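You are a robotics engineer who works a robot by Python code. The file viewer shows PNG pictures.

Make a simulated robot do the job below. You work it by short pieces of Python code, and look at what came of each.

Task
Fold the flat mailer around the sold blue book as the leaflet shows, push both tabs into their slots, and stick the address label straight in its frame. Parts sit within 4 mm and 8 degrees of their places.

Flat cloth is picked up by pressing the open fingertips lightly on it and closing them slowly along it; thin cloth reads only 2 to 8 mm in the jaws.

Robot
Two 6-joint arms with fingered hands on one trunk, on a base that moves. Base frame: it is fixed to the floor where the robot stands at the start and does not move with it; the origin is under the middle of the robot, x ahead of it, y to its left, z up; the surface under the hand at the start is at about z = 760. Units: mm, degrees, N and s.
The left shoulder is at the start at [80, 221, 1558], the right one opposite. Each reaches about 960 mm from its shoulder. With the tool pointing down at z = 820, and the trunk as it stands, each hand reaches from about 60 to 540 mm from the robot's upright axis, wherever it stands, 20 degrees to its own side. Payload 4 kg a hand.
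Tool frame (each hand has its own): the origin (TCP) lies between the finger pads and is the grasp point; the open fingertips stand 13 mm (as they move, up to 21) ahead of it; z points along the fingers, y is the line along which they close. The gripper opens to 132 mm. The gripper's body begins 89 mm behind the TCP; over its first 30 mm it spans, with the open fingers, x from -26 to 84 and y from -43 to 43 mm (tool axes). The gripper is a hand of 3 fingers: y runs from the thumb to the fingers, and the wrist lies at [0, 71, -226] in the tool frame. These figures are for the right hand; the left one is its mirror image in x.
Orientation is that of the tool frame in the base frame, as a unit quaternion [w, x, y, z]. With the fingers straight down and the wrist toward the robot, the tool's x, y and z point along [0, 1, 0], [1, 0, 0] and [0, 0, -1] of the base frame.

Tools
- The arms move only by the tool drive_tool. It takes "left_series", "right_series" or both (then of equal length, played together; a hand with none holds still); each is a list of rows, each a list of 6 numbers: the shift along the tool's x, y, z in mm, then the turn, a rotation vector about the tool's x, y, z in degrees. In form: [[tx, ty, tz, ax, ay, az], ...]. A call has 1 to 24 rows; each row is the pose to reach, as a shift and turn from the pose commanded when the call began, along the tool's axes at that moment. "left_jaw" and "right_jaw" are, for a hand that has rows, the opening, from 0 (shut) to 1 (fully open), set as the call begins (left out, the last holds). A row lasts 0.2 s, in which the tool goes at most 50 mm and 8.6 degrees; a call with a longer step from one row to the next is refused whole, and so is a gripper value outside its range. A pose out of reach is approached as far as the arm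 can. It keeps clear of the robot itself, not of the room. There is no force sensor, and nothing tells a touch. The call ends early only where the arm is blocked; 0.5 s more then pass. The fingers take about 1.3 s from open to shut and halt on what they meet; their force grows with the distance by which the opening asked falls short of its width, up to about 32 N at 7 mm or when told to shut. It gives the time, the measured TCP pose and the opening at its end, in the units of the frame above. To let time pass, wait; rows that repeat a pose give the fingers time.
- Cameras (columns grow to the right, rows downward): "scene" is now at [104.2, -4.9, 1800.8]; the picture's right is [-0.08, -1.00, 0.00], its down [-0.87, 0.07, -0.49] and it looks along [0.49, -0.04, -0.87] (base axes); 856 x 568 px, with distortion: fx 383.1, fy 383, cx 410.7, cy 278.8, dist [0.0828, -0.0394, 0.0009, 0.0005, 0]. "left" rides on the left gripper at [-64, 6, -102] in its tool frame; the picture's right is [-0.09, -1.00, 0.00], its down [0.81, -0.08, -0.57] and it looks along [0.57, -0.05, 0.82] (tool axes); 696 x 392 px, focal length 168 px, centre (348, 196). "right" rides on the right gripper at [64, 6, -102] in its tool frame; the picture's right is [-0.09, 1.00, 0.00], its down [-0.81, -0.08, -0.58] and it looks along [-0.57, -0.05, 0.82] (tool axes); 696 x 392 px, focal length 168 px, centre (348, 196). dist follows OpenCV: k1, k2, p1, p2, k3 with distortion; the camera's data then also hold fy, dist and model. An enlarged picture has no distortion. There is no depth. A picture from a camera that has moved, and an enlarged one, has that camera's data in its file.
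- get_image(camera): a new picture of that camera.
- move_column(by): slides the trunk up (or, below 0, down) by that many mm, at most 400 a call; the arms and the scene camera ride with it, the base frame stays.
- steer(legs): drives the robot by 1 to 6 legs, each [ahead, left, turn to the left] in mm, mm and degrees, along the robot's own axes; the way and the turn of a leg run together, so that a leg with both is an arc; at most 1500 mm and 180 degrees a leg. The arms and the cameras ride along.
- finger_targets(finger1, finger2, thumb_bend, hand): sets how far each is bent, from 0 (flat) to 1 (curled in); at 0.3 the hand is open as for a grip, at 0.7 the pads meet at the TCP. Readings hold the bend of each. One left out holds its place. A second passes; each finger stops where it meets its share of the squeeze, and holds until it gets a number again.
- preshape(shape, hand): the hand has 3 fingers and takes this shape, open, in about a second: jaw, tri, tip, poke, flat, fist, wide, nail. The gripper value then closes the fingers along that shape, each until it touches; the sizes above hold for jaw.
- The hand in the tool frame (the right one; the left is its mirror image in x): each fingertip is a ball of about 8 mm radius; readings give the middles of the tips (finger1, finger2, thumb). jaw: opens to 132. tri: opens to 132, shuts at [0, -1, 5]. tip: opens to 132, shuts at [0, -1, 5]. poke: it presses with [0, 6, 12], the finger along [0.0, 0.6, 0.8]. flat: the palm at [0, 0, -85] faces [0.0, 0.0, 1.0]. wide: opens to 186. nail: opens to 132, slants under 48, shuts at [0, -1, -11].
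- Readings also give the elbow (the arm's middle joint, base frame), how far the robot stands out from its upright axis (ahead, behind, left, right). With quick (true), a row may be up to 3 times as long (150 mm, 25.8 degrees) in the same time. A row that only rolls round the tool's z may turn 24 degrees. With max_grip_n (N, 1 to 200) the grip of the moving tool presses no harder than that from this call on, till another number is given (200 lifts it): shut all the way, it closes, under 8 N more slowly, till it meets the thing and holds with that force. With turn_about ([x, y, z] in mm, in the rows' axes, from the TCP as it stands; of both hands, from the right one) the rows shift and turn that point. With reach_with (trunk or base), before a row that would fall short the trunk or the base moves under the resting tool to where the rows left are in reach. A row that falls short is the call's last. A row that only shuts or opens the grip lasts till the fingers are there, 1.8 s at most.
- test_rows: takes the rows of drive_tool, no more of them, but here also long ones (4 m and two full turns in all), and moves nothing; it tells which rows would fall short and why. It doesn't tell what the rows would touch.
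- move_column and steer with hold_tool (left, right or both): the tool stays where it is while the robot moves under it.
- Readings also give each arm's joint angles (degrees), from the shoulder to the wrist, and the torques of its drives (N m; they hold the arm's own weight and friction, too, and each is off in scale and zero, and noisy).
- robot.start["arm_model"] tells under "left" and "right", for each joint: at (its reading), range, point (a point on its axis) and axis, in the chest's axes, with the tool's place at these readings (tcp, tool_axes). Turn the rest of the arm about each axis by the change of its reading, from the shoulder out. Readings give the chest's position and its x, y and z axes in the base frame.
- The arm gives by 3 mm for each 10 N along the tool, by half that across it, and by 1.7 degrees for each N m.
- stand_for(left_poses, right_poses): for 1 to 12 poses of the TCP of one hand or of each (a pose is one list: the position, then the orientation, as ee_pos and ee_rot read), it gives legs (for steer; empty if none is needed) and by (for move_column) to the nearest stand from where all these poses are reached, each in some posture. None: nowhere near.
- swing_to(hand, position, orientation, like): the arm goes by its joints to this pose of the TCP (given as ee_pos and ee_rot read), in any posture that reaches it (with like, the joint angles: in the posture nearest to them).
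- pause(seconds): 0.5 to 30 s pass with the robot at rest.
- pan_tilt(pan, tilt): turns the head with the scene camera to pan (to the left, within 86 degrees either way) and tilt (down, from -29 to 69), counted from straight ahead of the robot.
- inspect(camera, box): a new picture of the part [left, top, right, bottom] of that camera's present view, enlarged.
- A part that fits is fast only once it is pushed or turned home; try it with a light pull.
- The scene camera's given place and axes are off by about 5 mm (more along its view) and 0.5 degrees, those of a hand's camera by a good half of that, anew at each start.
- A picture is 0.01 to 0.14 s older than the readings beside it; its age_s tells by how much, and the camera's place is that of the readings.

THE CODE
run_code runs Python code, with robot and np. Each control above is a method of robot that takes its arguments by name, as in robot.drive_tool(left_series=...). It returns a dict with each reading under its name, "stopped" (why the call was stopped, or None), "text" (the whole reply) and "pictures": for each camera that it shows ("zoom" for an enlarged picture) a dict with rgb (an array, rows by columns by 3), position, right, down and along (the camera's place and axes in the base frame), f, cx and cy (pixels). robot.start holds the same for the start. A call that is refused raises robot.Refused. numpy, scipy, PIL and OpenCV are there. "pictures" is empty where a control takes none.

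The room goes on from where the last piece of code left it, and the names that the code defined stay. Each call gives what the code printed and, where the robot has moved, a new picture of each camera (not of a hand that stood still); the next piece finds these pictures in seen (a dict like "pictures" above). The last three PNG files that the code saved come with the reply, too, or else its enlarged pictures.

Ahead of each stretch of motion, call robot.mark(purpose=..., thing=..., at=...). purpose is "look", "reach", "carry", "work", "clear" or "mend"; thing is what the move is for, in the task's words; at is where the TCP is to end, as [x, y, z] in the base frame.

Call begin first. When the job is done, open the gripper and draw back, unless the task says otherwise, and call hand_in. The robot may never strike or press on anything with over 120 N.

Request:
begin()

```text
The code runs in /workdir/runs/start0.
time_s: 0.0
left_ee_pos: [635.7, 283.4, 985.3]
left_ee_rot: [0.0, 0.707, 0.708, -0.001]
left_grip_width: 131.9
left_shape: jaw
left_bend: [0.3, 0.3, 0.3]
left_fingertips: [[-11.7, 74.0, 5.4], [11.6, 74.2, 5.4], [-0.3, -75.6, 3.5]]
left_joint angles: [5.7, 47.6, 0.0, 28.4, -4.1, -115.7, -6.1]
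left_joint torques: [0.13, 15.4, 0.25, 7.4, -0.04, -0.61, 0.03]
left_elbow: [380.1, 252.6, 1334.0]
right_ee_pos: [599.5, -220.5, 942.3]
right_ee_rot: [-0.001, 0.708, 0.707, 0.0]
right_grip_width: 132.1
right_shape: jaw
right_bend: [0.3, 0.3, 0.3]
right_fingertips: [[11.9, 74.0, 5.1], [-12.2, 74.1, 5.5], [-0.8, -74.4, 3.8]]
right_joint angles: [0.0, 38.7, 0.0, 37.4, 0.0, -116.0, 0.0]
right_joint torques: [-0.6, 21.18, 0.14, 7.05, -0.12, -0.54, 0.04]
right_elbow: [343.0, -221.0, 1289.2]
trunk travel left (down, up): [-811.0, 29.0]
robot x, y, heading: [2.0, -1.5, -0.1]
stands out: [764.0, 290.0, 326.0, 292.0]
chest position: [6.8, -0.3, 1557.5]
chest axes: [[1.0, 0.0, -0.0037], [0.0, 1.0, -0.0002], [0.0037, 0.0002, 1.0]]
head pan, tilt: [-4.5, 60.6]
at 0 s; pictures: scene, right, left
```

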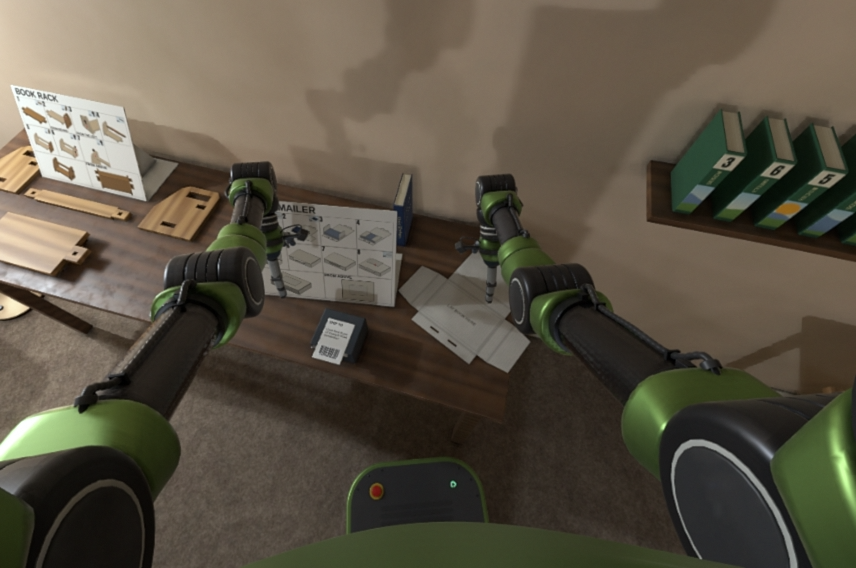

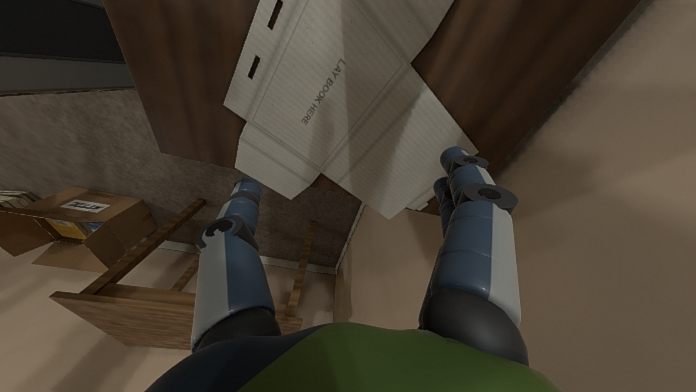

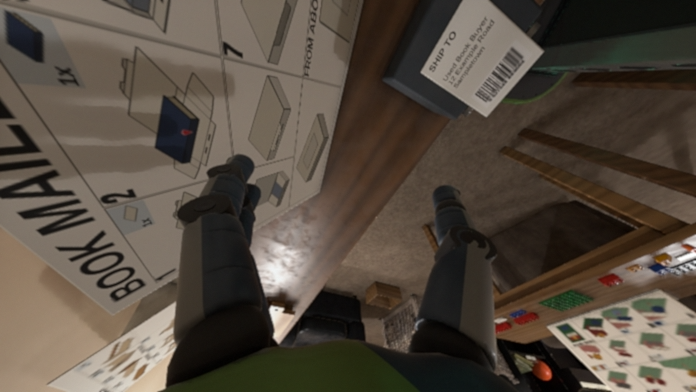

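```python
import json
from PIL import Image
print(robot.start.keys())
print({k:v for k,v in robot.start.items() if k not in ('pictures','text')})
for c,p in robot.start['pictures'].items():
    print(c,{k:v for k,v in p.items() if k!='rgb'})
r=robot.inspect(camera='scene',box=[265,190,415,320])
print(r['text'])
Image.fromarray(r['pictures']['zoom']['rgb']).save('a.png')
r=robot.inspect(camera='scene',box=[385,240,545,390])
Image.fromarray(r['pictures']['zoom']['rgb']).save('b.png')
r=robot.inspect(camera='scene',box=[290,290,390,380])
Image.fromarray(r['pictures']['zoom']['rgb']).save('c.png')
print({k:v for k,v in r['pictures']['zoom'].items() if k!='rgb'}, r['pictures']['zoom']['rgb'].shape)
```

```text
dict_keys(['stopped', 'text', 'time_s', 'left_ee_pos', 'left_ee_rot', 'left_grip_width', 'left_shape', 'left_bend', 'left_fingertips', 'left_joint angles', 'left_joint torques', 'left_elbow', 'right_ee_pos', 'right_ee_rot', 'right_grip_width', 'right_shape', 'right_bend', 'right_fingertips', 'right_joint angles', 'right_joint torques', 'right_elbow', 'trunk travel left (down, up)', 'robot x, y, heading', 'stands out', 'chest position', 'chest axes', 'head pan, tilt', 'pictures', 'arm_model'])
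{'stopped': None, 'time_s': 0.0, 'left_ee_pos': [635.7, 283.4, 985.3], 'left_ee_rot': [0.0, 0.707, 0.708, -0.001], 'left_grip_width': 131.9, 'left_shape': 'jaw', 'left_bend': [0.3, 0.3, 0.3], 'left_fingertips': [[-11.7, 74.0, 5.4], [11.6, 74.2, 5.4], [-0.3, -75.6, 3.5]], 'left_joint angles': [5.7, 47.6, 0.0, 28.4, -4.1, -115.7, -6.1], 'left_joint torques': [0.13, 15.4, 0.25, 7.4, -0.04, -0.61, 0.03], 'left_elbow': [380.1, 252.6, 1334.0], 'right_ee_pos': [599.5, -220.5, 942.3], 'right_ee_rot': [-0.001, 0.708, 0.707, 0.0], 'right_grip_width': 132.1, 'right_shape': 'jaw', 'right_bend': [0.3, 0.3, 0.3], 'right_fingertips': [[11.9, 74.0, 5.1], [-12.2, 74.1, 5.5], [-0.8, -74.4, 3.8]], 'right_joint angles': [0.0, 38.7, 0.0, 37.4, 0.0, -116.0, 0.0], 'right_joint torques': [-0.6, 21.18, 0.14, 7.05, -0.12, -0.54, 0.04], 'right_elbow': [343.0, -221.0, 1289.2], 'trunk travel left (down, up)': [-811.0, 29.0], 'robot x, y, heading': [2.0, -1.5, -0.1], 'stands out': [764.0, 290.0, 326.0, 292.0], 'chest position': [6.8, -0.3, 1557.5], 'chest axes': [[1.0, 0.0, -0.0037], [0.0, 1.0, -0.0002], [0.0037, 0.0002, 1.0]], 'head pan, tilt': [-4.5, 60.6], 'arm_model': {'left': {'at': [5.7, 47.58, 0.0, 28.44, -4.05, -115.7, -6.14], 'range': [[-107.0, 107.0], [-66.0, 124.0], [0.0, 0.0], [2.0, 147.0], [-164.0, 164.0], [-115.0, 115.0], [-172.0, 172.0]], 'point': [[73.8, 220.5, 104.1], [74.2, 220.6, 0.5], [157.1, 228.8, -75.1], [376.0, 250.7, -223.3], [472.7, 260.3, -286.2], [697.5, 282.7, -341.5], [652.9, 282.8, -395.4]], 'axis': [[-0.0037, -0.0002, 1.0], [0.0994, -0.995, 0.0002], [0.0, 0.0, 0.0], [0.0994, -0.995, 0.0002], [-0.9665, -0.0965, 0.2379], [0.0824, -0.9942, -0.0684], [0.6382, -0.0001, 0.7699]], 'slides': [False, False, False, False, False, False, False], 'tcp': [628.2, 282.8, -567.6], 'tool_axes':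 [[-0.0001, 1.0, 0.0002], [1.0, 0.0, 0.006], [0.006, 0.0002, -1.0]]}, 'right': {'at': [0.0, 38.72, 0.0, 37.42, 0.0, -115.99, 0.0], 'range': [[-107.0, 107.0], [-66.0, 124.0], [0.0, 0.0], [2.0, 147.0], [-164.0, 164.0], [-115.0, 115.0], [-172.0, 172.0]], 'point': [[73.8, -221.1, 104.0], [74.2, -221.1, 0.4], [144.9, -221.1, -87.1], [339.3, -221.1, -267.5], [436.7, -221.0, -330.2], [662.7, -221.0, -385.1], [618.1, -221.0, -439.0]], 'axis': [[0.0037, 0.0002, -1.0], [0.0, -1.0, -0.0002], [0.0, 0.0, 0.0], [0.0, -1.0, -0.0002], [0.9718, 0.0001, -0.236], [0.0, -1.0, -0.0001], [-0.638, 0.0001, -0.7701]], 'slides': [False, False, False, False, False, False, False], 'tcp': [593.4, -221.0, -611.1], 'tool_axes': [[0.0, 1.0, 0.0001], [1.0, 0.0, 0.0063], [0.0063, 0.0001, -1.0]]}}}
scene {'position': array([ 104.2,   -4.9, 1800.8]), 'right': array([-7.80e-02, -9.97e-01,  5.00e-04]), 'down': array([-0.87  ,  0.0679, -0.4884]), 'along': array([ 0.4869, -0.0385, -0.8726]), 'f': 383.1, 'cx': 410.7, 'cy': 278.8, 'fy': 383.0, 'dist': array([ 0.0828, -0.0394,  0.0009,  0.0005,  0.    ]), 'model': 'radial', 'age_s': 0.025}
right {'position': array([ 606.7, -156. , 1044.7]), 'right': array([ 0.9957, -0.0928, -0.0016]), 'down': array([-0.075 , -0.8148,  0.5749]), 'along': array([-0.0547, -0.5724, -0.8182]), 'f': 167.5, 'cx': 348.0, 'cy': 196.0, 'age_s': 0.025}
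left {'position': array([ 640.9,  219. , 1087.7]), 'right': array([-0.9957, -0.0929, -0.    ]), 'down': array([-0.0761,  0.8159,  0.5732]), 'along': array([-0.0532,  0.5708, -0.8194]), 'f': 167.5, 'cx': 348.0, 'cy': 196.0, 'age_s': 0.047}
4.38 times; it has an f, cx and cy of its own
{'position': array([ 104.2,   -4.9, 1800.8]), 'right': array([-7.80e-02, -9.97e-01,  5.00e-04]), 'down': array([-0.87  ,  0.0679, -0.4884]), 'along': array([ 0.4869, -0.0385, -0.8726]), 'f': 2433.6, 'cx': 873.9, 'cy': -70.6, 'age_s': 0.025} (569, 856, 3)
at 0 s; pictures: a.png, b.png, c.png
```

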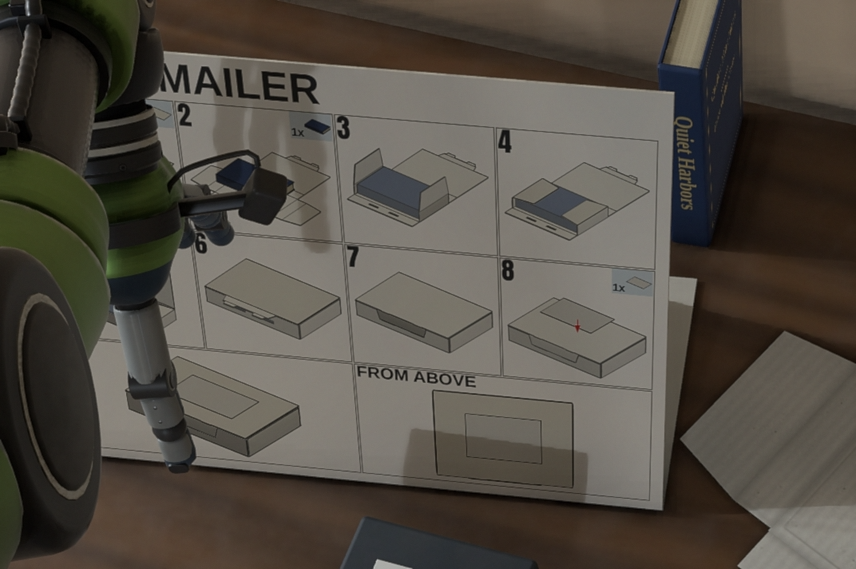

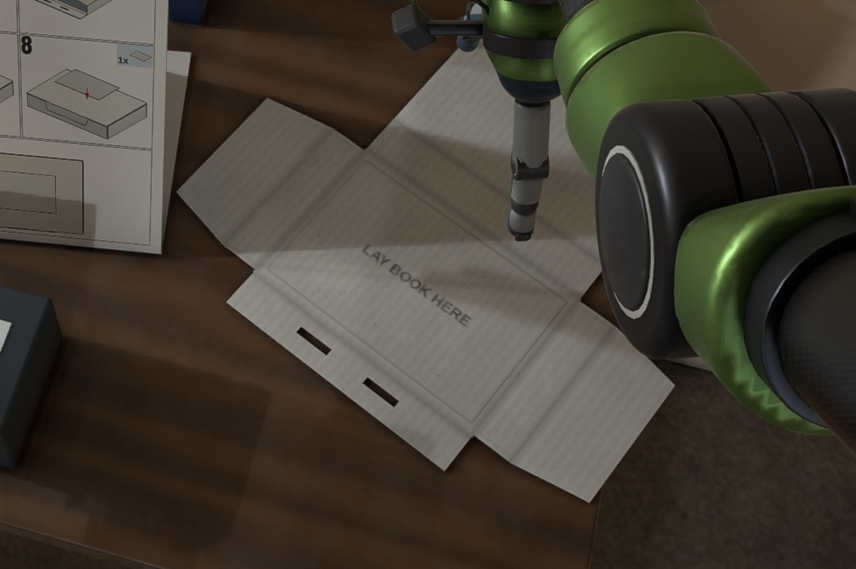

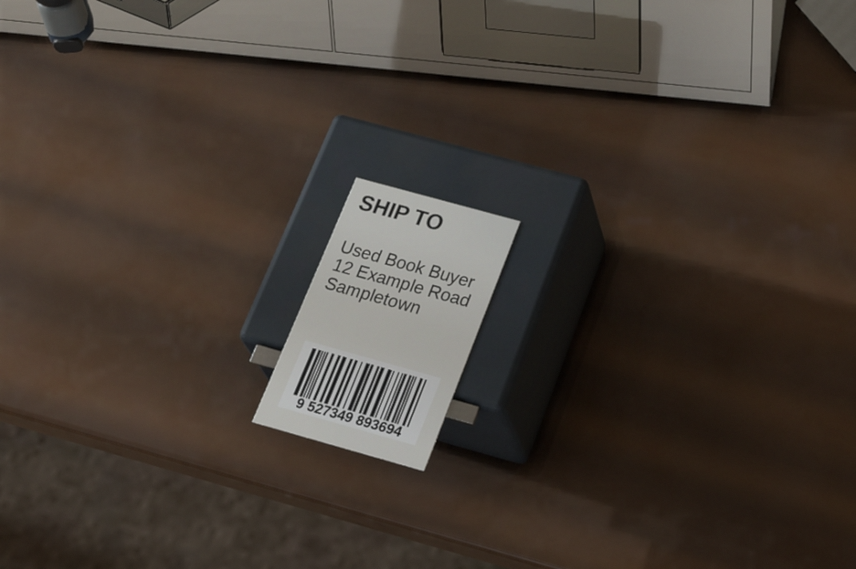

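```python
def zoom(cam,box,fn):
    r=robot.inspect(camera=cam,box=box)
    p=r['pictures']['zoom']
    Image.fromarray(p['rgb']).save(fn)
    return p
zoom('scene',[318,210,388,255],'a.png')
zoom('scene',[275,240,355,290],'b.png')
zoom('left',[0,0,360,320],'c.png')
```

```text
at 0 s; pictures: a.png, b.png, c.png
```

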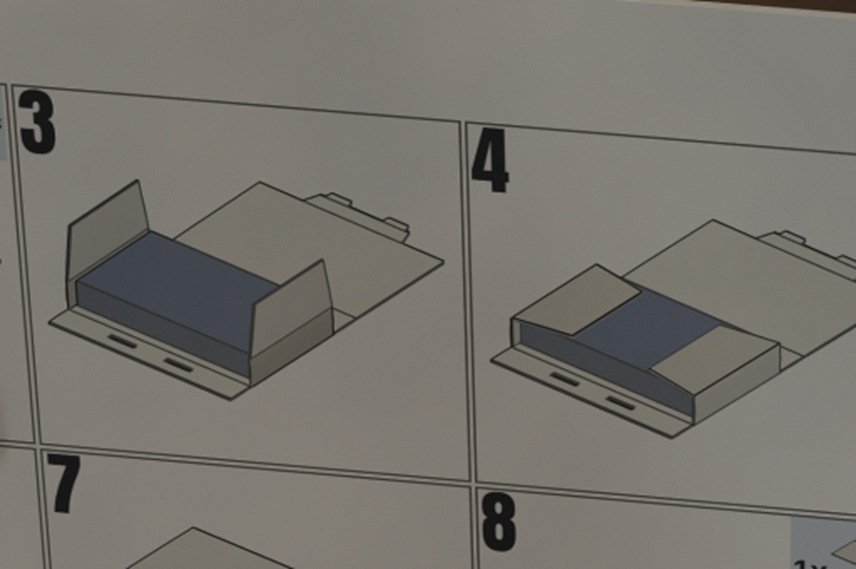

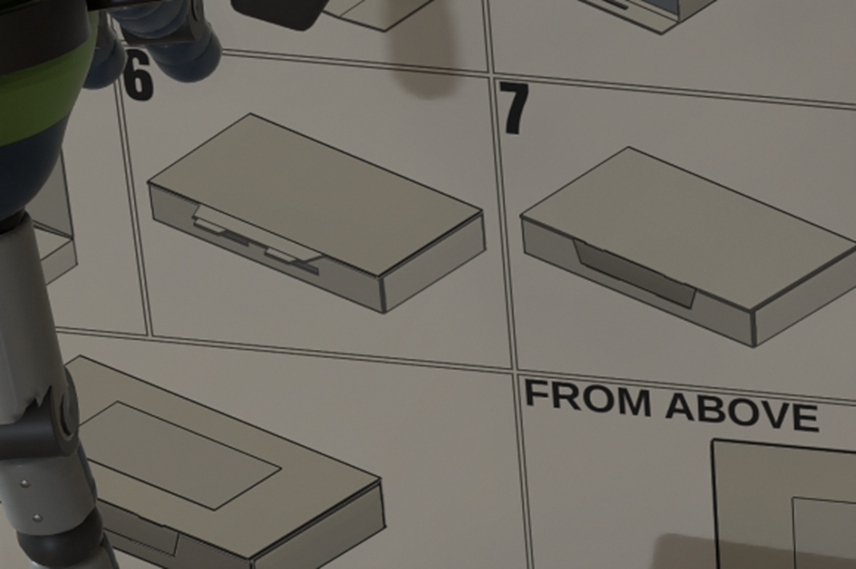

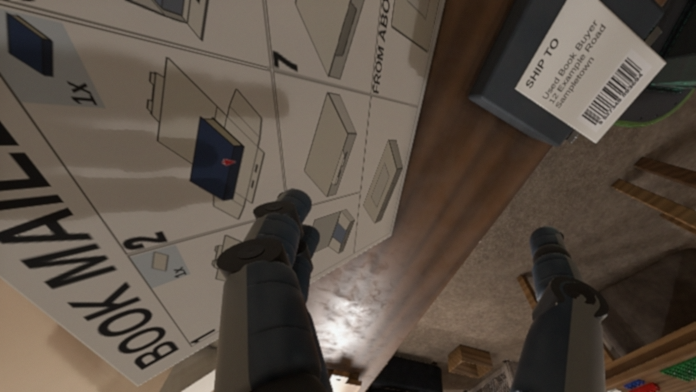

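```python
p=zoom('left',[225,160,315,225],'a.png')
p=zoom('left',[235,70,315,170],'b.png')
p=zoom('left',[110,35,230,175],'c.png')
for n in 'abc':
    im=Image.open(n+'.png').rotate(-100,expand=True,resample=Image.BICUBIC); 
    a=np.array(im).astype(float); a=np.clip(a*1.9,0,255).astype('uint8'); Image.fromarray(a).save(n+'.png')
```

```text
at 0 s; pictures: a.png, b.png, c.png
```

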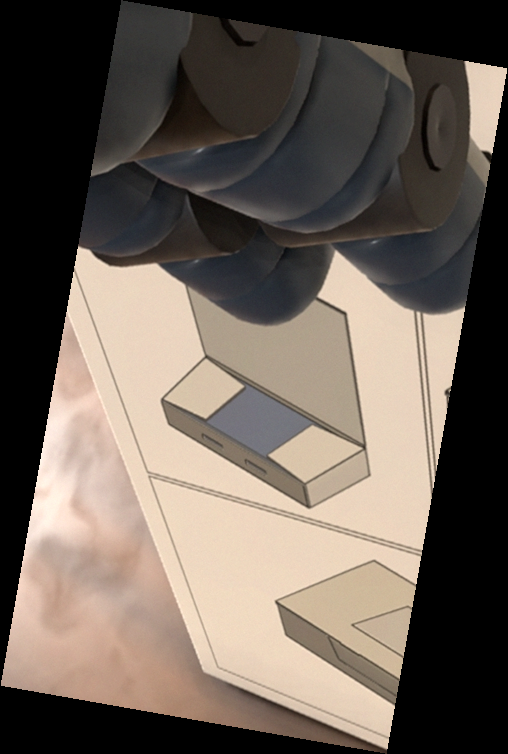

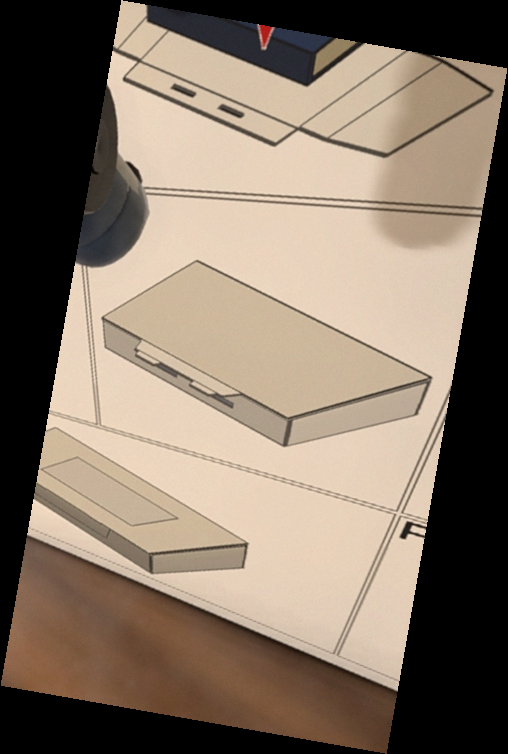

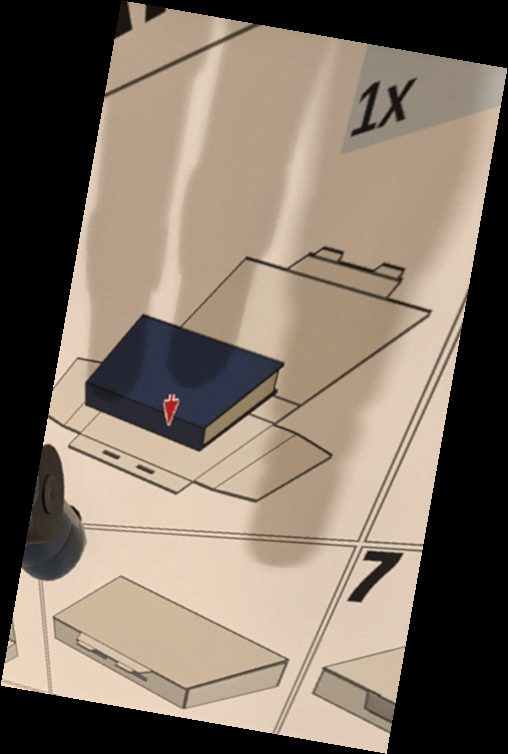

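```python
import cv2
from scipy.spatial.transform import Rotation as Rot
def ray(p,u,v):
    if 'dist' in p and p['dist'] is not None:
        K=np.array([[p['f'],0,p['cx']],[0,p.get('fy',p['f']),p['cy']],[0,0,1.]])
        xy=cv2.undistortPoints(np.array([[[u,v]]],float),K,np.array(p['dist'],float))[0,0]
    else:
        xy=[(u-p['cx'])/p['f'],(v-p['cy'])/p['f']]
    d=xy[0]*np.array(p['right'])+xy[1]*np.array(p['down'])+np.array(p['along'])
    return np.array(p['position'],float),d/np.linalg.norm(d)
def onz(p,u,v,z):
    o,d=ray(p,u,v); return o+d*(z-o[2])/d[2]
def proj(p,X):
    X=np.atleast_2d(np.array(X,float))-np.array(p['position'])
    c=np.stack([X@p['right'],X@p['down'],X@p['along']],1)
    x=c[:,0]/c[:,2]; y=c[:,1]/c[:,2]
    if 'dist' in p and p['dist'] is not None:
        k1,k2,p1,p2,k3=p['dist']; r2=x*x+y*y; g=1+k1*r2+k2*r2*r2+k3*r2**3
        x,y=x*g+2*p1*x*y+p2*(r2+2*x*x), y*g+p1*(r2+2*y*y)+2*p2*x*y
    return np.stack([x*p['f']+p['cx'],y*p.get('fy',p['f'])+p['cy']],1)
def tri(*obs):
    A=np.zeros((3,3));b=np.zeros(3);L=[]
    for p,u,v in obs:
        o,d=ray(p,u,v); M=np.eye(3)-np.outer(d,d); A+=M;b+=M@o;L.append((o,M))
    X=np.linalg.solve(A,b)
    return X,[round(float(np.linalg.norm(M@(X-o))),1) for o,M in L]
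def bright(rgb,g=1.6): return np.clip(rgb.astype(float)*g,0,255).astype('uint8')
def zoom(cam,box,fn,g=1.5):
    r=robot.inspect(camera=cam,box=box)
    p=r['pictures']['zoom']
    Image.fromarray(bright(p['rgb'],g)).save(fn)
    return p
np.set_printoptions(precision=1,suppress=True)
zr=zoom('right',[200,0,520,230],'a.png')
zb=zoom('scene',[365,165,445,255],'b.png')
zm=zoom('scene',[385,240,545,390],'c.png')
for n,uv in dict(Lflap1=(268,98),Lflap2=(178,191),BL=(364,149),FL=(254,270),FwL=(227,302),FwR=(446,471),FR=(473,436),BR=(581,301),Rf1=(675,385),Rf2=(590,503),Lw1=(331,127),Lw2=(224,246)).items():
    print(n,onz(zm,*uv,762))
```

```text
Lflap1 [728.1 -91.2 762. ]
Lflap2 [646.9 -11.2 762. ]
BL [ 673.6 -164.7  762. ]
FL [573.1 -65.8 762. ]
FwL [547.9 -42.7 762. ]
FwR [ 403.3 -190.6  762. ]
FR [ 427.7 -214.3  762. ]
BR [ 527.5 -314.5  762. ]
Rf1 [ 454.9 -371.2  762. ]
Rf2 [ 372.1 -290.   762. ]
Lw1 [ 696.3 -140.2  762. ]
Lw2 [595.5 -44.1 762. ]
at 0 s; pictures: a.png, b.png, c.png
```

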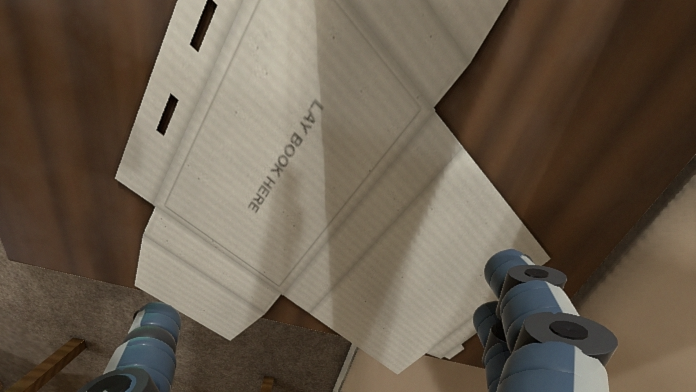

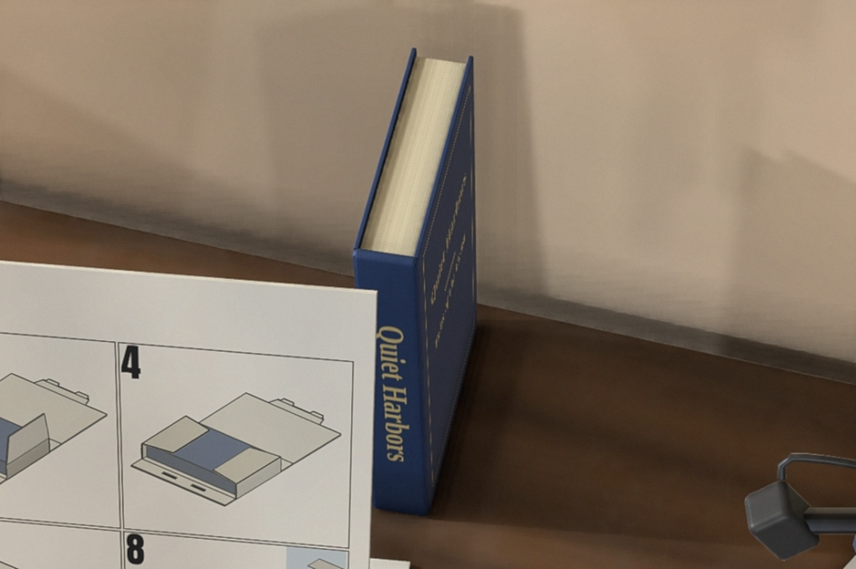

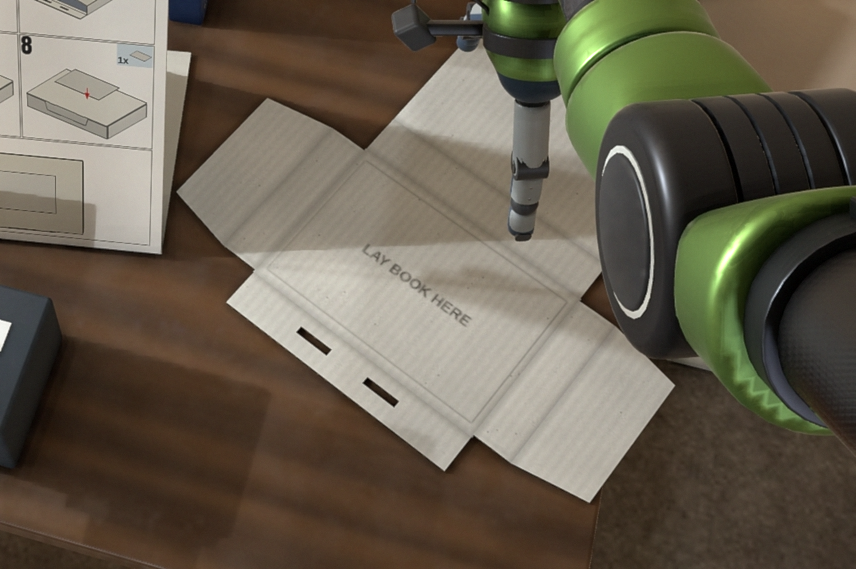

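```python
print(tri((zm,446,471),(zr,116,178)), tri((zm,473,436),(zr,155,207)), tri((zm,581,301),(zr,281,295)), tri((zm,364,149),(zr,436,108)))
print(tri((zm,675,385),(zr,231,340)), tri((zm,590,503),(zr,135,287)))
for n,uv in dict(lidL=(549,259),lidR=(398,374),stripR=(425,354),tab=(447,359),BL=(436,108),BR=(281,295),FR=(155,207),FwR=(116,178)).items():
    print(n,onz(zr,*uv,762))
for n,uv in dict(b_nearR=(430,513),b_farR=(478,325),b_nearL=(377,509),wall1=(0,205),wall2=(856,385)).items():
    print(n,onz(zb,*uv,760))
for z in (940,950,960,970):
    print(z,[onz(zb,*uv,z) for uv in [(354,250),(417,257),(473,56),(413,48)]])
S=robot.start['pictures']['scene']
for n,uv in dict(tFR=(507,427),tF2=(260,348),tF3=(130,315),tR2=(510,372),lfBR=(394,305),lfBL=(265,293),lfBackR=(402,254)).items():
    print(n,onz(S,*uv,760))
z1=zoom('scene',[440,200,640,440],'a.png')
z2=zoom('right',[340,100,520,260],'b.png')
z3=zoom('scene',[150,120,450,400],'c.png')
```

```text
(array([ 408. , -181.9,  749.2]), [10.9, 10.9]) (array([ 432.4, -207.9,  747.2]), [9.2, 9.2]) (array([ 536.3, -316.8,  734.1]), [6.0, 6.0]) (array([ 686.5, -156.9,  753.6]), [12.0, 12.0])
(array([ 459.3, -373. ,  740.7]), [5.8, 5.8]) (array([ 374.1, -286. ,  748.4]), [7.5, 7.5])
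lidL [ 821.5 -281.3  762. ]
lidR [ 675.9 -427.6  762. ]
stripR [ 708.4 -395.9  762. ]
tab [ 737.4 -406.9  762. ]
BL [ 691.7 -147.7  762. ]
BR [ 541.6 -296.5  762. ]
FR [ 442.6 -196.5  762. ]
FwR [ 419.  -170.5  762. ]
b_nearR [807.9 -42.8 760. ]
b_farR [927.2 -77.2 760. ]
b_nearL [812.4 -15.8 760. ]
wall1 [1031.4  180.4  760. ]
wall2 [ 871.7 -273.8  760. ]
940 [array([832. , -12.1, 940. ]), array([825.7, -40.3, 940. ]), array([946.4, -75.4, 940. ]), array([953.8, -47.2, 940. ])]
950 [array([823.5, -12. , 950. ]), array([817.3, -39.9, 950. ]), array([936.6, -74.6, 950. ]), array([943.9, -46.7, 950. ])]
960 [array([815.1, -12. , 960. ]), array([809. , -39.5, 960. ]), array([926.8, -73.8, 960. ]), array([934.1, -46.2, 960. ])]
970 [array([806.6, -11.9, 970. ]), array([800.6, -39.1, 970. ]), array([917.1, -73. , 970. ]), array([924.2, -45.7, 970. ])]
tFR [ 238.5 -259.8  760. ]
tF2 [497.  386.1 760. ]
tF3 [629.4 762.1 760. ]
tR2 [ 374.8 -297.   760. ]
lfBR [599.1   6.1 760. ]
lfBL [670.3 391.5 760. ]
lfBackR [778.7 -30.  760. ]
at 0 s; pictures: a.png, b.png, c.png
```

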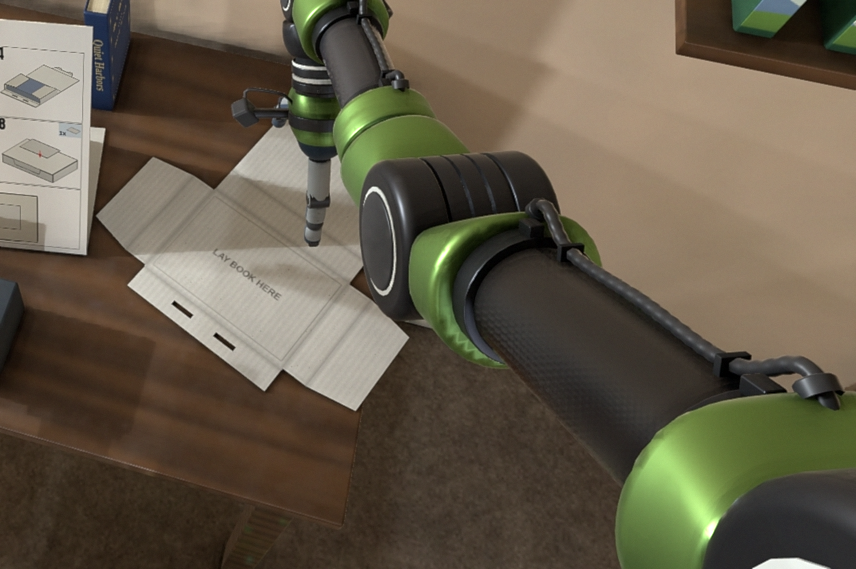

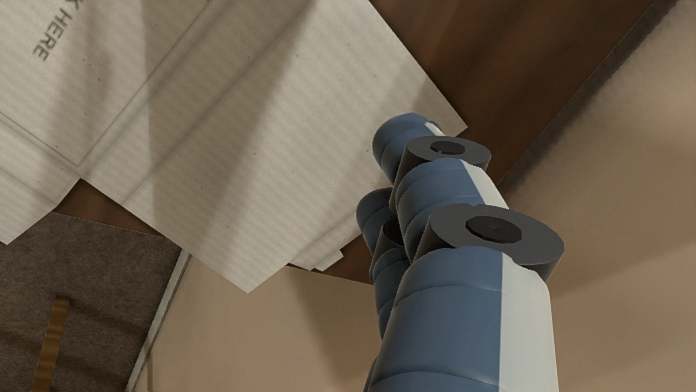

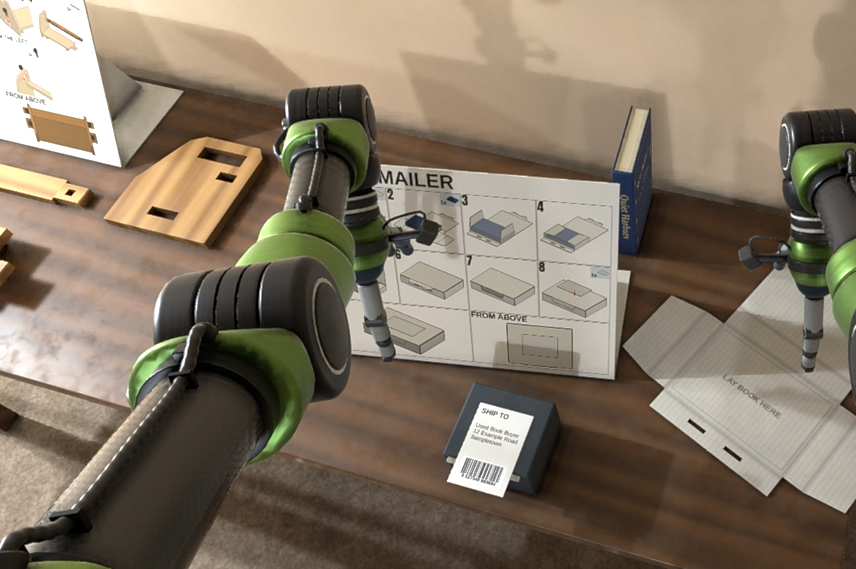

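```python
def Rq(q): return Rot.from_quat([q[1],q[2],q[3],q[0]]).as_matrix()
def qR(R):
    q=Rot.from_matrix(R).as_quat(); return [float(q[3]),float(q[0]),float(q[1]),float(q[2])]
def tips(st,h):
    R=Rq(st[h+'_ee_rot']); return np.array(st[h+'_ee_pos'])+np.array(st[h+'_fingertips'])@R.T
st0=robot.start
from PIL import ImageDraw
def draw(p,X,fn,rad=8,g=1.6,lines=None):
    im=Image.fromarray(bright(p['rgb'],g)); d=ImageDraw.Draw(im)
    for x in X:
        u,v=proj(p,x)[0]; r=max(1.5,rad*p['f']/np.linalg.norm(np.array(x)-p['position']))
        d.ellipse([u-r,v-r,u+r,v+r],outline=(255,0,0))
    if lines is not None:
        for L in lines:
            uv=proj(p,L); d.line([tuple(a) for a in uv],fill=(0,255,0))
    im.save(fn)
za=zoom('scene',[465,270,515,315],'a.png'); draw(za,tips(st0,'right'),'a.png',g=2.2)
zc=zoom('scene',[255,265,305,310],'b.png'); draw(zc,tips(st0,'left'),'b.png',g=2.2)
zd=zoom('right',[200,110,520,260],'c.png'); draw(zd,tips(st0,'right'),'c.png',g=2.2)
print(proj(za,tips(st0,'right')),proj(zc,tips(st0,'left')),proj(zd,tips(st0,'right')))
```

```text
[[ 168.2 -295.9]
 [ 279.2 -302.3]
 [ 344.7  313.3]] [[ 499.1 -345.3]
 [ 384.8 -338.6]
 [ 374.2  295. ]] [[549.6 143.8]
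 [531.1 207. ]
 [109.3 214.9]]
at 0 s; pictures: a.png, b.png, c.png
```

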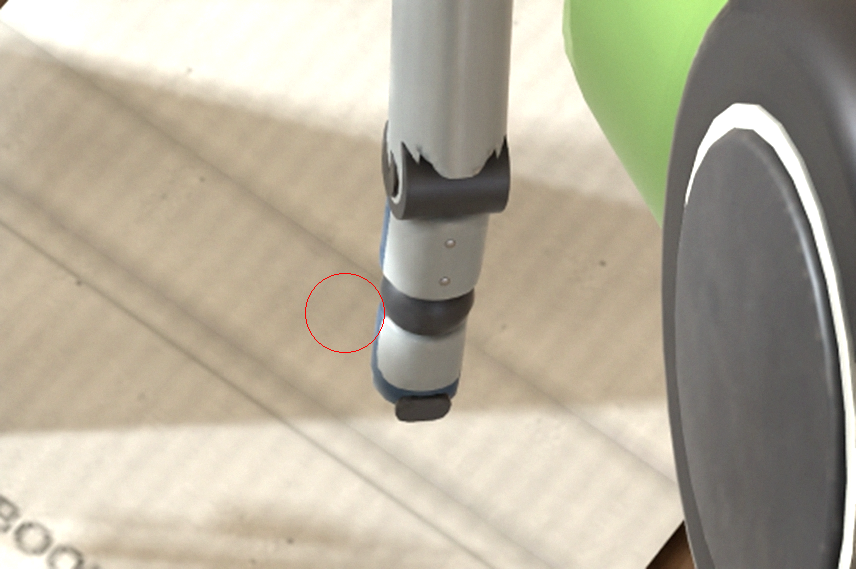

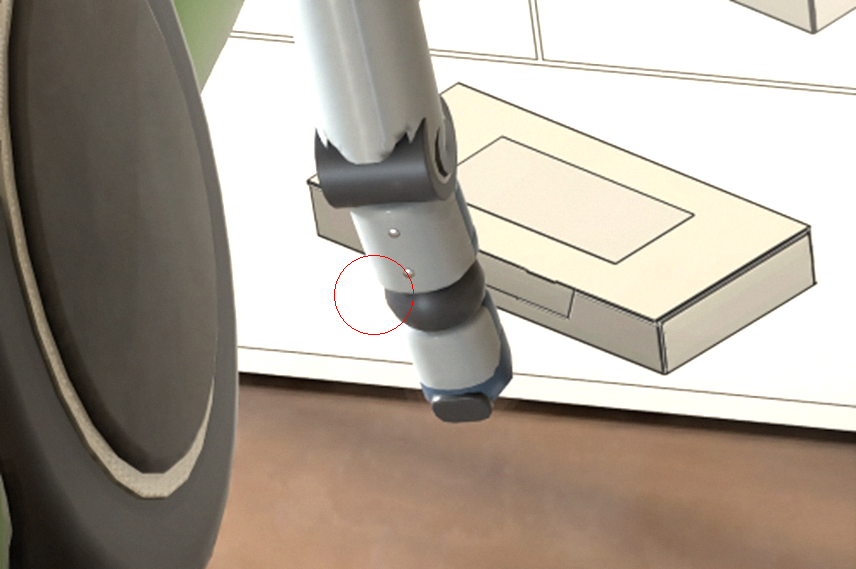

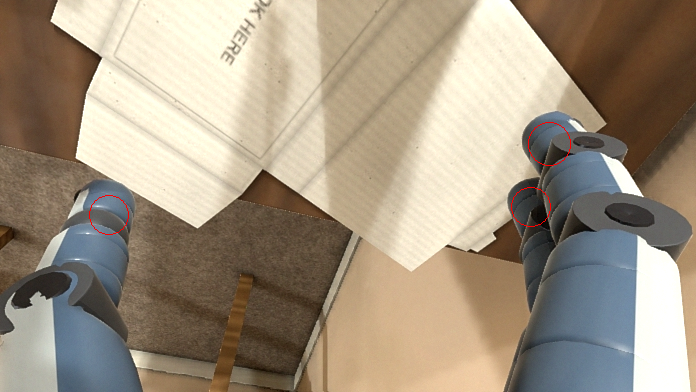

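```python
s1=zoom('scene',[392,255,482,335],'a.png',1.8)
s2=zoom('scene',[445,305,540,380],'b.png',1.8)
r1=zoom('right',[205,60,335,215],'c.png',1.8)
```

```text
at 0 s; pictures: a.png, b.png, c.png
```

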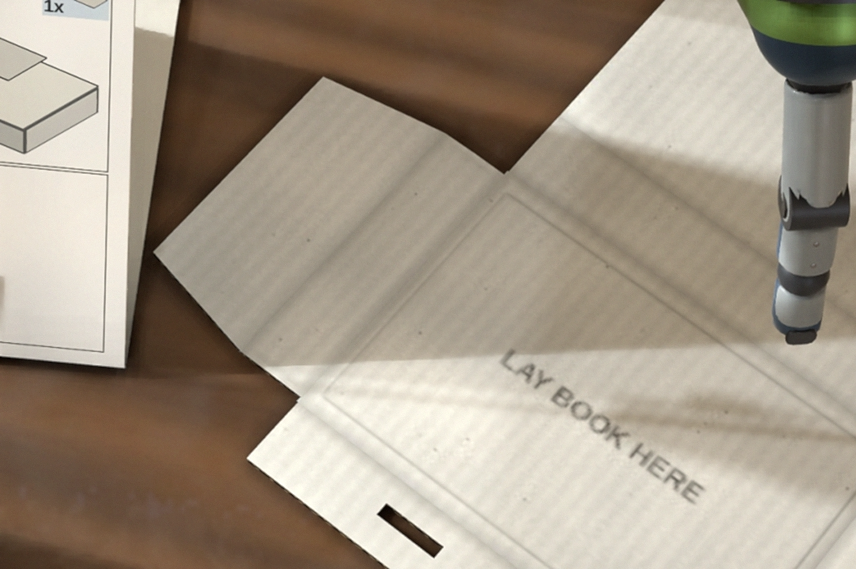

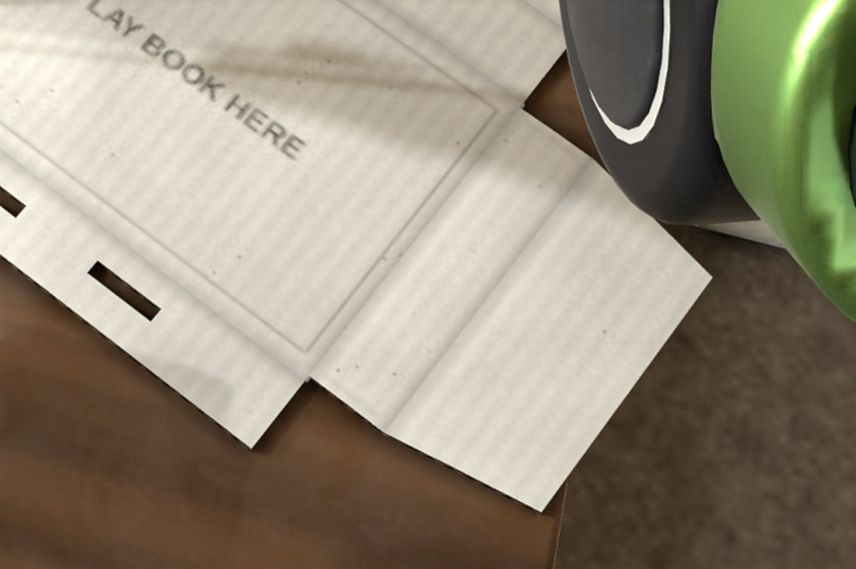

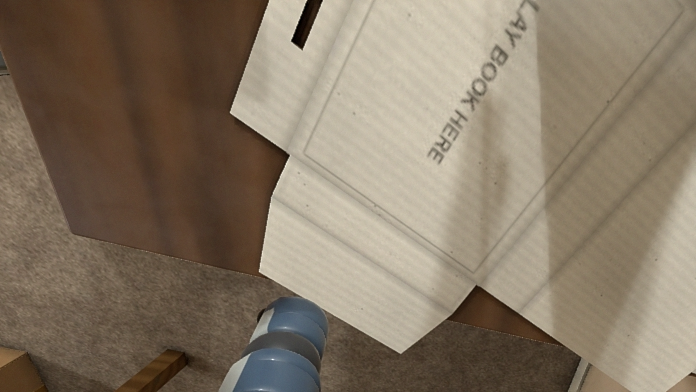

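```python
r2=zoom('right',[335,0,495,110],'a.png',1.8)
r3=zoom('right',[235,0,365,80],'b.png',1.8)
r4=zoom('right',[350,130,490,230],'c.png',1.8)
```

```text
at 0 s; pictures: a.png, b.png, c.png
```

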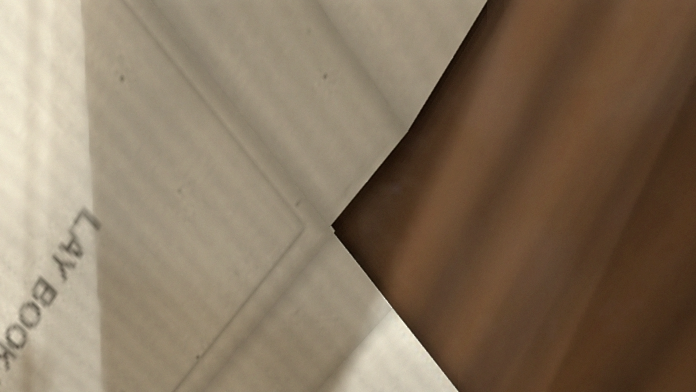

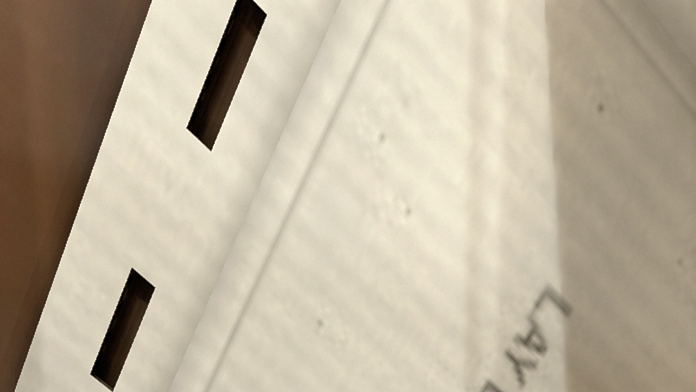

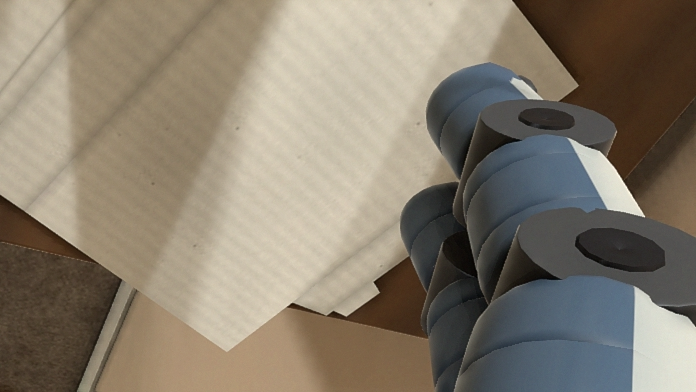

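```python
l1=zoom('left',[375,0,555,135],'a.png',1.6)
s3=zoom('scene',[300,300,375,372],'b.png',1.6)
l2=zoom('left',[130,110,500,330],'c.png',2.0); draw(l2,tips(st0,'left'),'c.png',g=2.2)
```

```text
at 0 s; pictures: a.png, b.png, c.png
```

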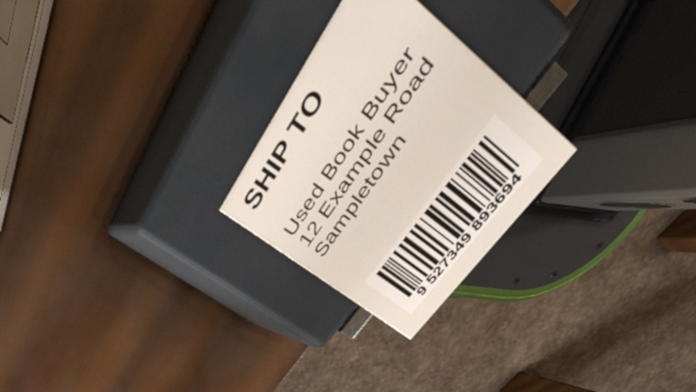

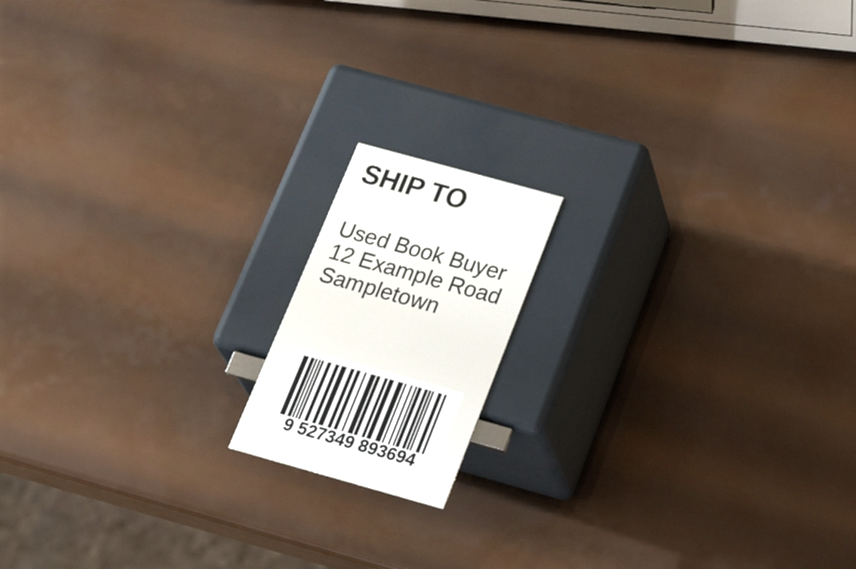

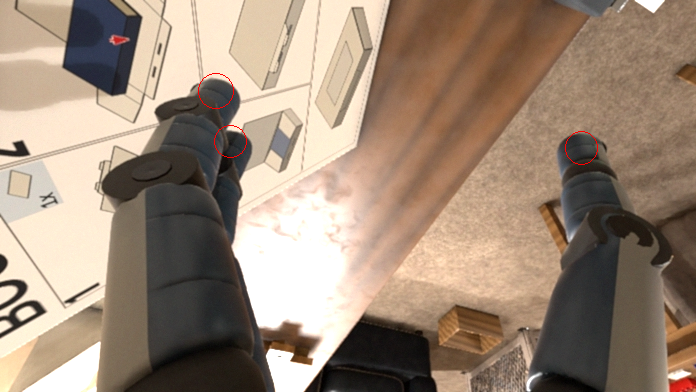

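```python
from scipy.optimize import least_squares
OBS=[]   # (cam, pic-meta, name, u, v, sigma_px)
KNOWN=[] # (cam, pic-meta, X, u, v, sigma_mm)
def meta(p): return {k:v for k,v in p.items() if k!='rgb'}
def add(cam,p,d,s=1.5):
    for n,(u,v) in d.items(): OBS.append((cam,meta(p),n,u,v,s))
CAL={c:np.zeros(6) for c in ('scene','left','right')}
def corr(p,c):
    x=CAL[c] if isinstance(c,str) else c
    A=np.stack([p['right'],p['down'],p['along']],1).astype(float)
    U,_,Vt=np.linalg.svd(A); A=U@Vt
    B=A@Rot.from_rotvec(np.radians(x[:3])).as_matrix()
    q=dict(p); q['position']=np.array(p['position'])+A@x[3:]; q['right'],q['down'],q['along']=B.T
    return q
add('scene',s1,dict(BL=(506,174),FL=(298,399),Lf_b=(324,77),Lf_f=(154,252),Lw_b=(445,132),Lw_f=(243,354),FwL=(247,458),fr_BL=(510,192),fr_FL=(323,397),sl1a=(387,503),sl1b=(443,547),sl1c=(434,558),sl1d=(377,514),spk=(608,266)))
add('scene',s2,dict(BR=(524,106),FR=(309,378),FwR=(253,448),Rw_f=(386,433),Rf_f=(542,512),Rf_b=(712,277),fr_BR=(496,110),fr_FR=(306,351),sl2a=(97,261),sl2b=(161,310),sl2c=(152,321),sl2d=(88,272)))
add('right',r1,dict(BR=(477,286),FR=(289,155),FwR=(230,112),Rw_f=(272,196),Rf_f=(260,272),Rf_b=(401,353),fr_BR=(475,272),fr_FR=(304,154),spk=(609,101),tFR=(73,234)),1.0)
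add('right',r2,dict(BL=(332,228),Lw_b=(408,133),fr_BL=(304,228)))
add('right',r3,dict(sl1a=(267,15),sl1b=(211,151),sl1c=(187,128),sl2a=(155,287),sl2d=(132,268),sl2c=(91,374)))
add('scene',z1,dict(tFR=(343,526)),2)
add('left',l1,dict(lb_TL=(220,210),lb_BL=(410,340),lb_BR=(577,149)))
add('scene',s3,dict(lb_TL=(358,143),lb_BL=(229,448),lb_BR=(443,509)))
KNOWN+= [('scene',meta(za),tips(st0,'right')[2],416,368,1.0),('scene',meta(zc),tips(st0,'left')[2],466,362,1.0)]
T=tips(st0,'right'); KNOWN+=[('right',meta(zd),T[0],549,138,1.5),('right',meta(zd),T[1],530,201,1.5),('right',meta(zd),T[2],107,205,1.5)]
T=tips(st0,'left'); KNOWN+=[('left',meta(l2),T[0],217,96,1.5),('left',meta(l2),T[1],230,147,1.5),('left',meta(l2),T[2],582,155,1.5)]
PTS={}
def BA(extra=None,verbose=True):
    names=sorted({o[2] for o in OBS if sum(1 for q in OBS if q[2]==o[2])>1})
    cams=['scene','left','right']
    x0=np.concatenate([CAL[c] for c in cams]+[tri(*[(corr(o[1],o[0]),o[3],o[4]) for o in OBS if o[2]==n])[0] for n in names])
    sig={'scene':np.array([.5,.5,.5,5,5,8]),'left':np.array([.3,.3,.3,3,3,4]),'right':np.array([.3,.3,.3,3,3,4])}
    def f(x,det=False):
        C={c:x[6*i:6*i+6] for i,c in enumerate(cams)}; P={n:x[18+3*i:21+3*i] for i,n in enumerate(names)}
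        r=[C[c]/sig[c] for c in cams]; cache={}; D=[]
        for cam,p,n,u,v,s in OBS:
            if n not in P: continue
            k=(cam,p['f'],p['cx'],p['cy'],tuple(p['position']))
            if k not in cache: cache[k]=corr(p,C[cam])
            q=cache[k]; dep=(P[n]-q['position'])@q['along']
            e=(proj(q,P[n])[0]-[u,v]); sg=np.hypot(s,0.3*q['f']/dep)
            r.append(e/sg); D.append((cam,n,e*dep/q['f']))
        for cam,p,X,u,v,s in KNOWN:
            q=corr(p,C[cam]); dep=(X-q['position'])@q['along']; e=(proj(q,X)[0]-[u,v])*dep/q['f']
            r.append(e/s); D.append((cam,'known',e))
        if extra: r.append(np.array(extra(P)))
        return D if det else np.concatenate(r)
    s=least_squares(f,x0,loss='soft_l1',f_scale=2)
    for i,c in enumerate(cams): CAL[c]=s.x[6*i:6*i+6]
    for i,n in enumerate(names): PTS[n]=s.x[18+3*i:21+3*i]
    if verbose:
        print({c:np.round(CAL[c],2).tolist() for c in cams}, 'cost',s.cost)
        print('bad',[(c,n,e) for c,n,e in f(s.x,True) if np.linalg.norm(e)>1.2])
    return names
def flat(P): 
    z=np.array([P[n][2] for n in ('fr_BL','fr_BR','fr_FR','BL','BR','FR','spk') if n in P]); return (z-z.mean())/0.7
for n in BA(flat): print(n,PTS[n])
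```

```text
{'scene': [0.57, -0.73, 0.28, -2.51, -2.25, -4.98], 'left': [0.06, -0.01, -0.03, -0.12, -2.24, 0.22], 'right': [-0.12, 0.06, -0.22, 0.39, 2.34, 0.63]} cost 6.839448921259188
bad []
BL [ 689.8 -150.5  762.3]
BR [ 542.6 -299.7  762.6]
FR [ 441.8 -199.6  762.2]
FwR [ 417.1 -174.3  762.1]
Lw_b [ 714.2 -126.4  759.7]
Rf_b [ 468.1 -355.8  762.8]
Rf_f [ 385.5 -275.   761.8]
Rw_f [ 419.  -223.8  761.3]
fr_BL [ 679.8 -150.1  762.5]
fr_BR [ 542.5 -288.7  762.2]
fr_FR [ 451.8 -200.   762.5]
lb_BL [447.4 242.2 834.4]
lb_BR [420.9 170.7 834.7]
lb_TL [554.3 202.5 834.9]
sl1a [538.7 -82.1 761.7]
sl1b [ 517.6 -103.1  761.5]
sl1c [513.1 -98.7 761.7]
sl2a [ 493.5 -127.4  761.7]
sl2c [ 468.2 -144.4  762.1]
sl2d [ 489.2 -123.2  762.4]
spk [ 640.5 -188.2  762.3]
tFR [ 263.  -237.5  756.4]
at 0 s; pictures: none, as the robot has not moved
```

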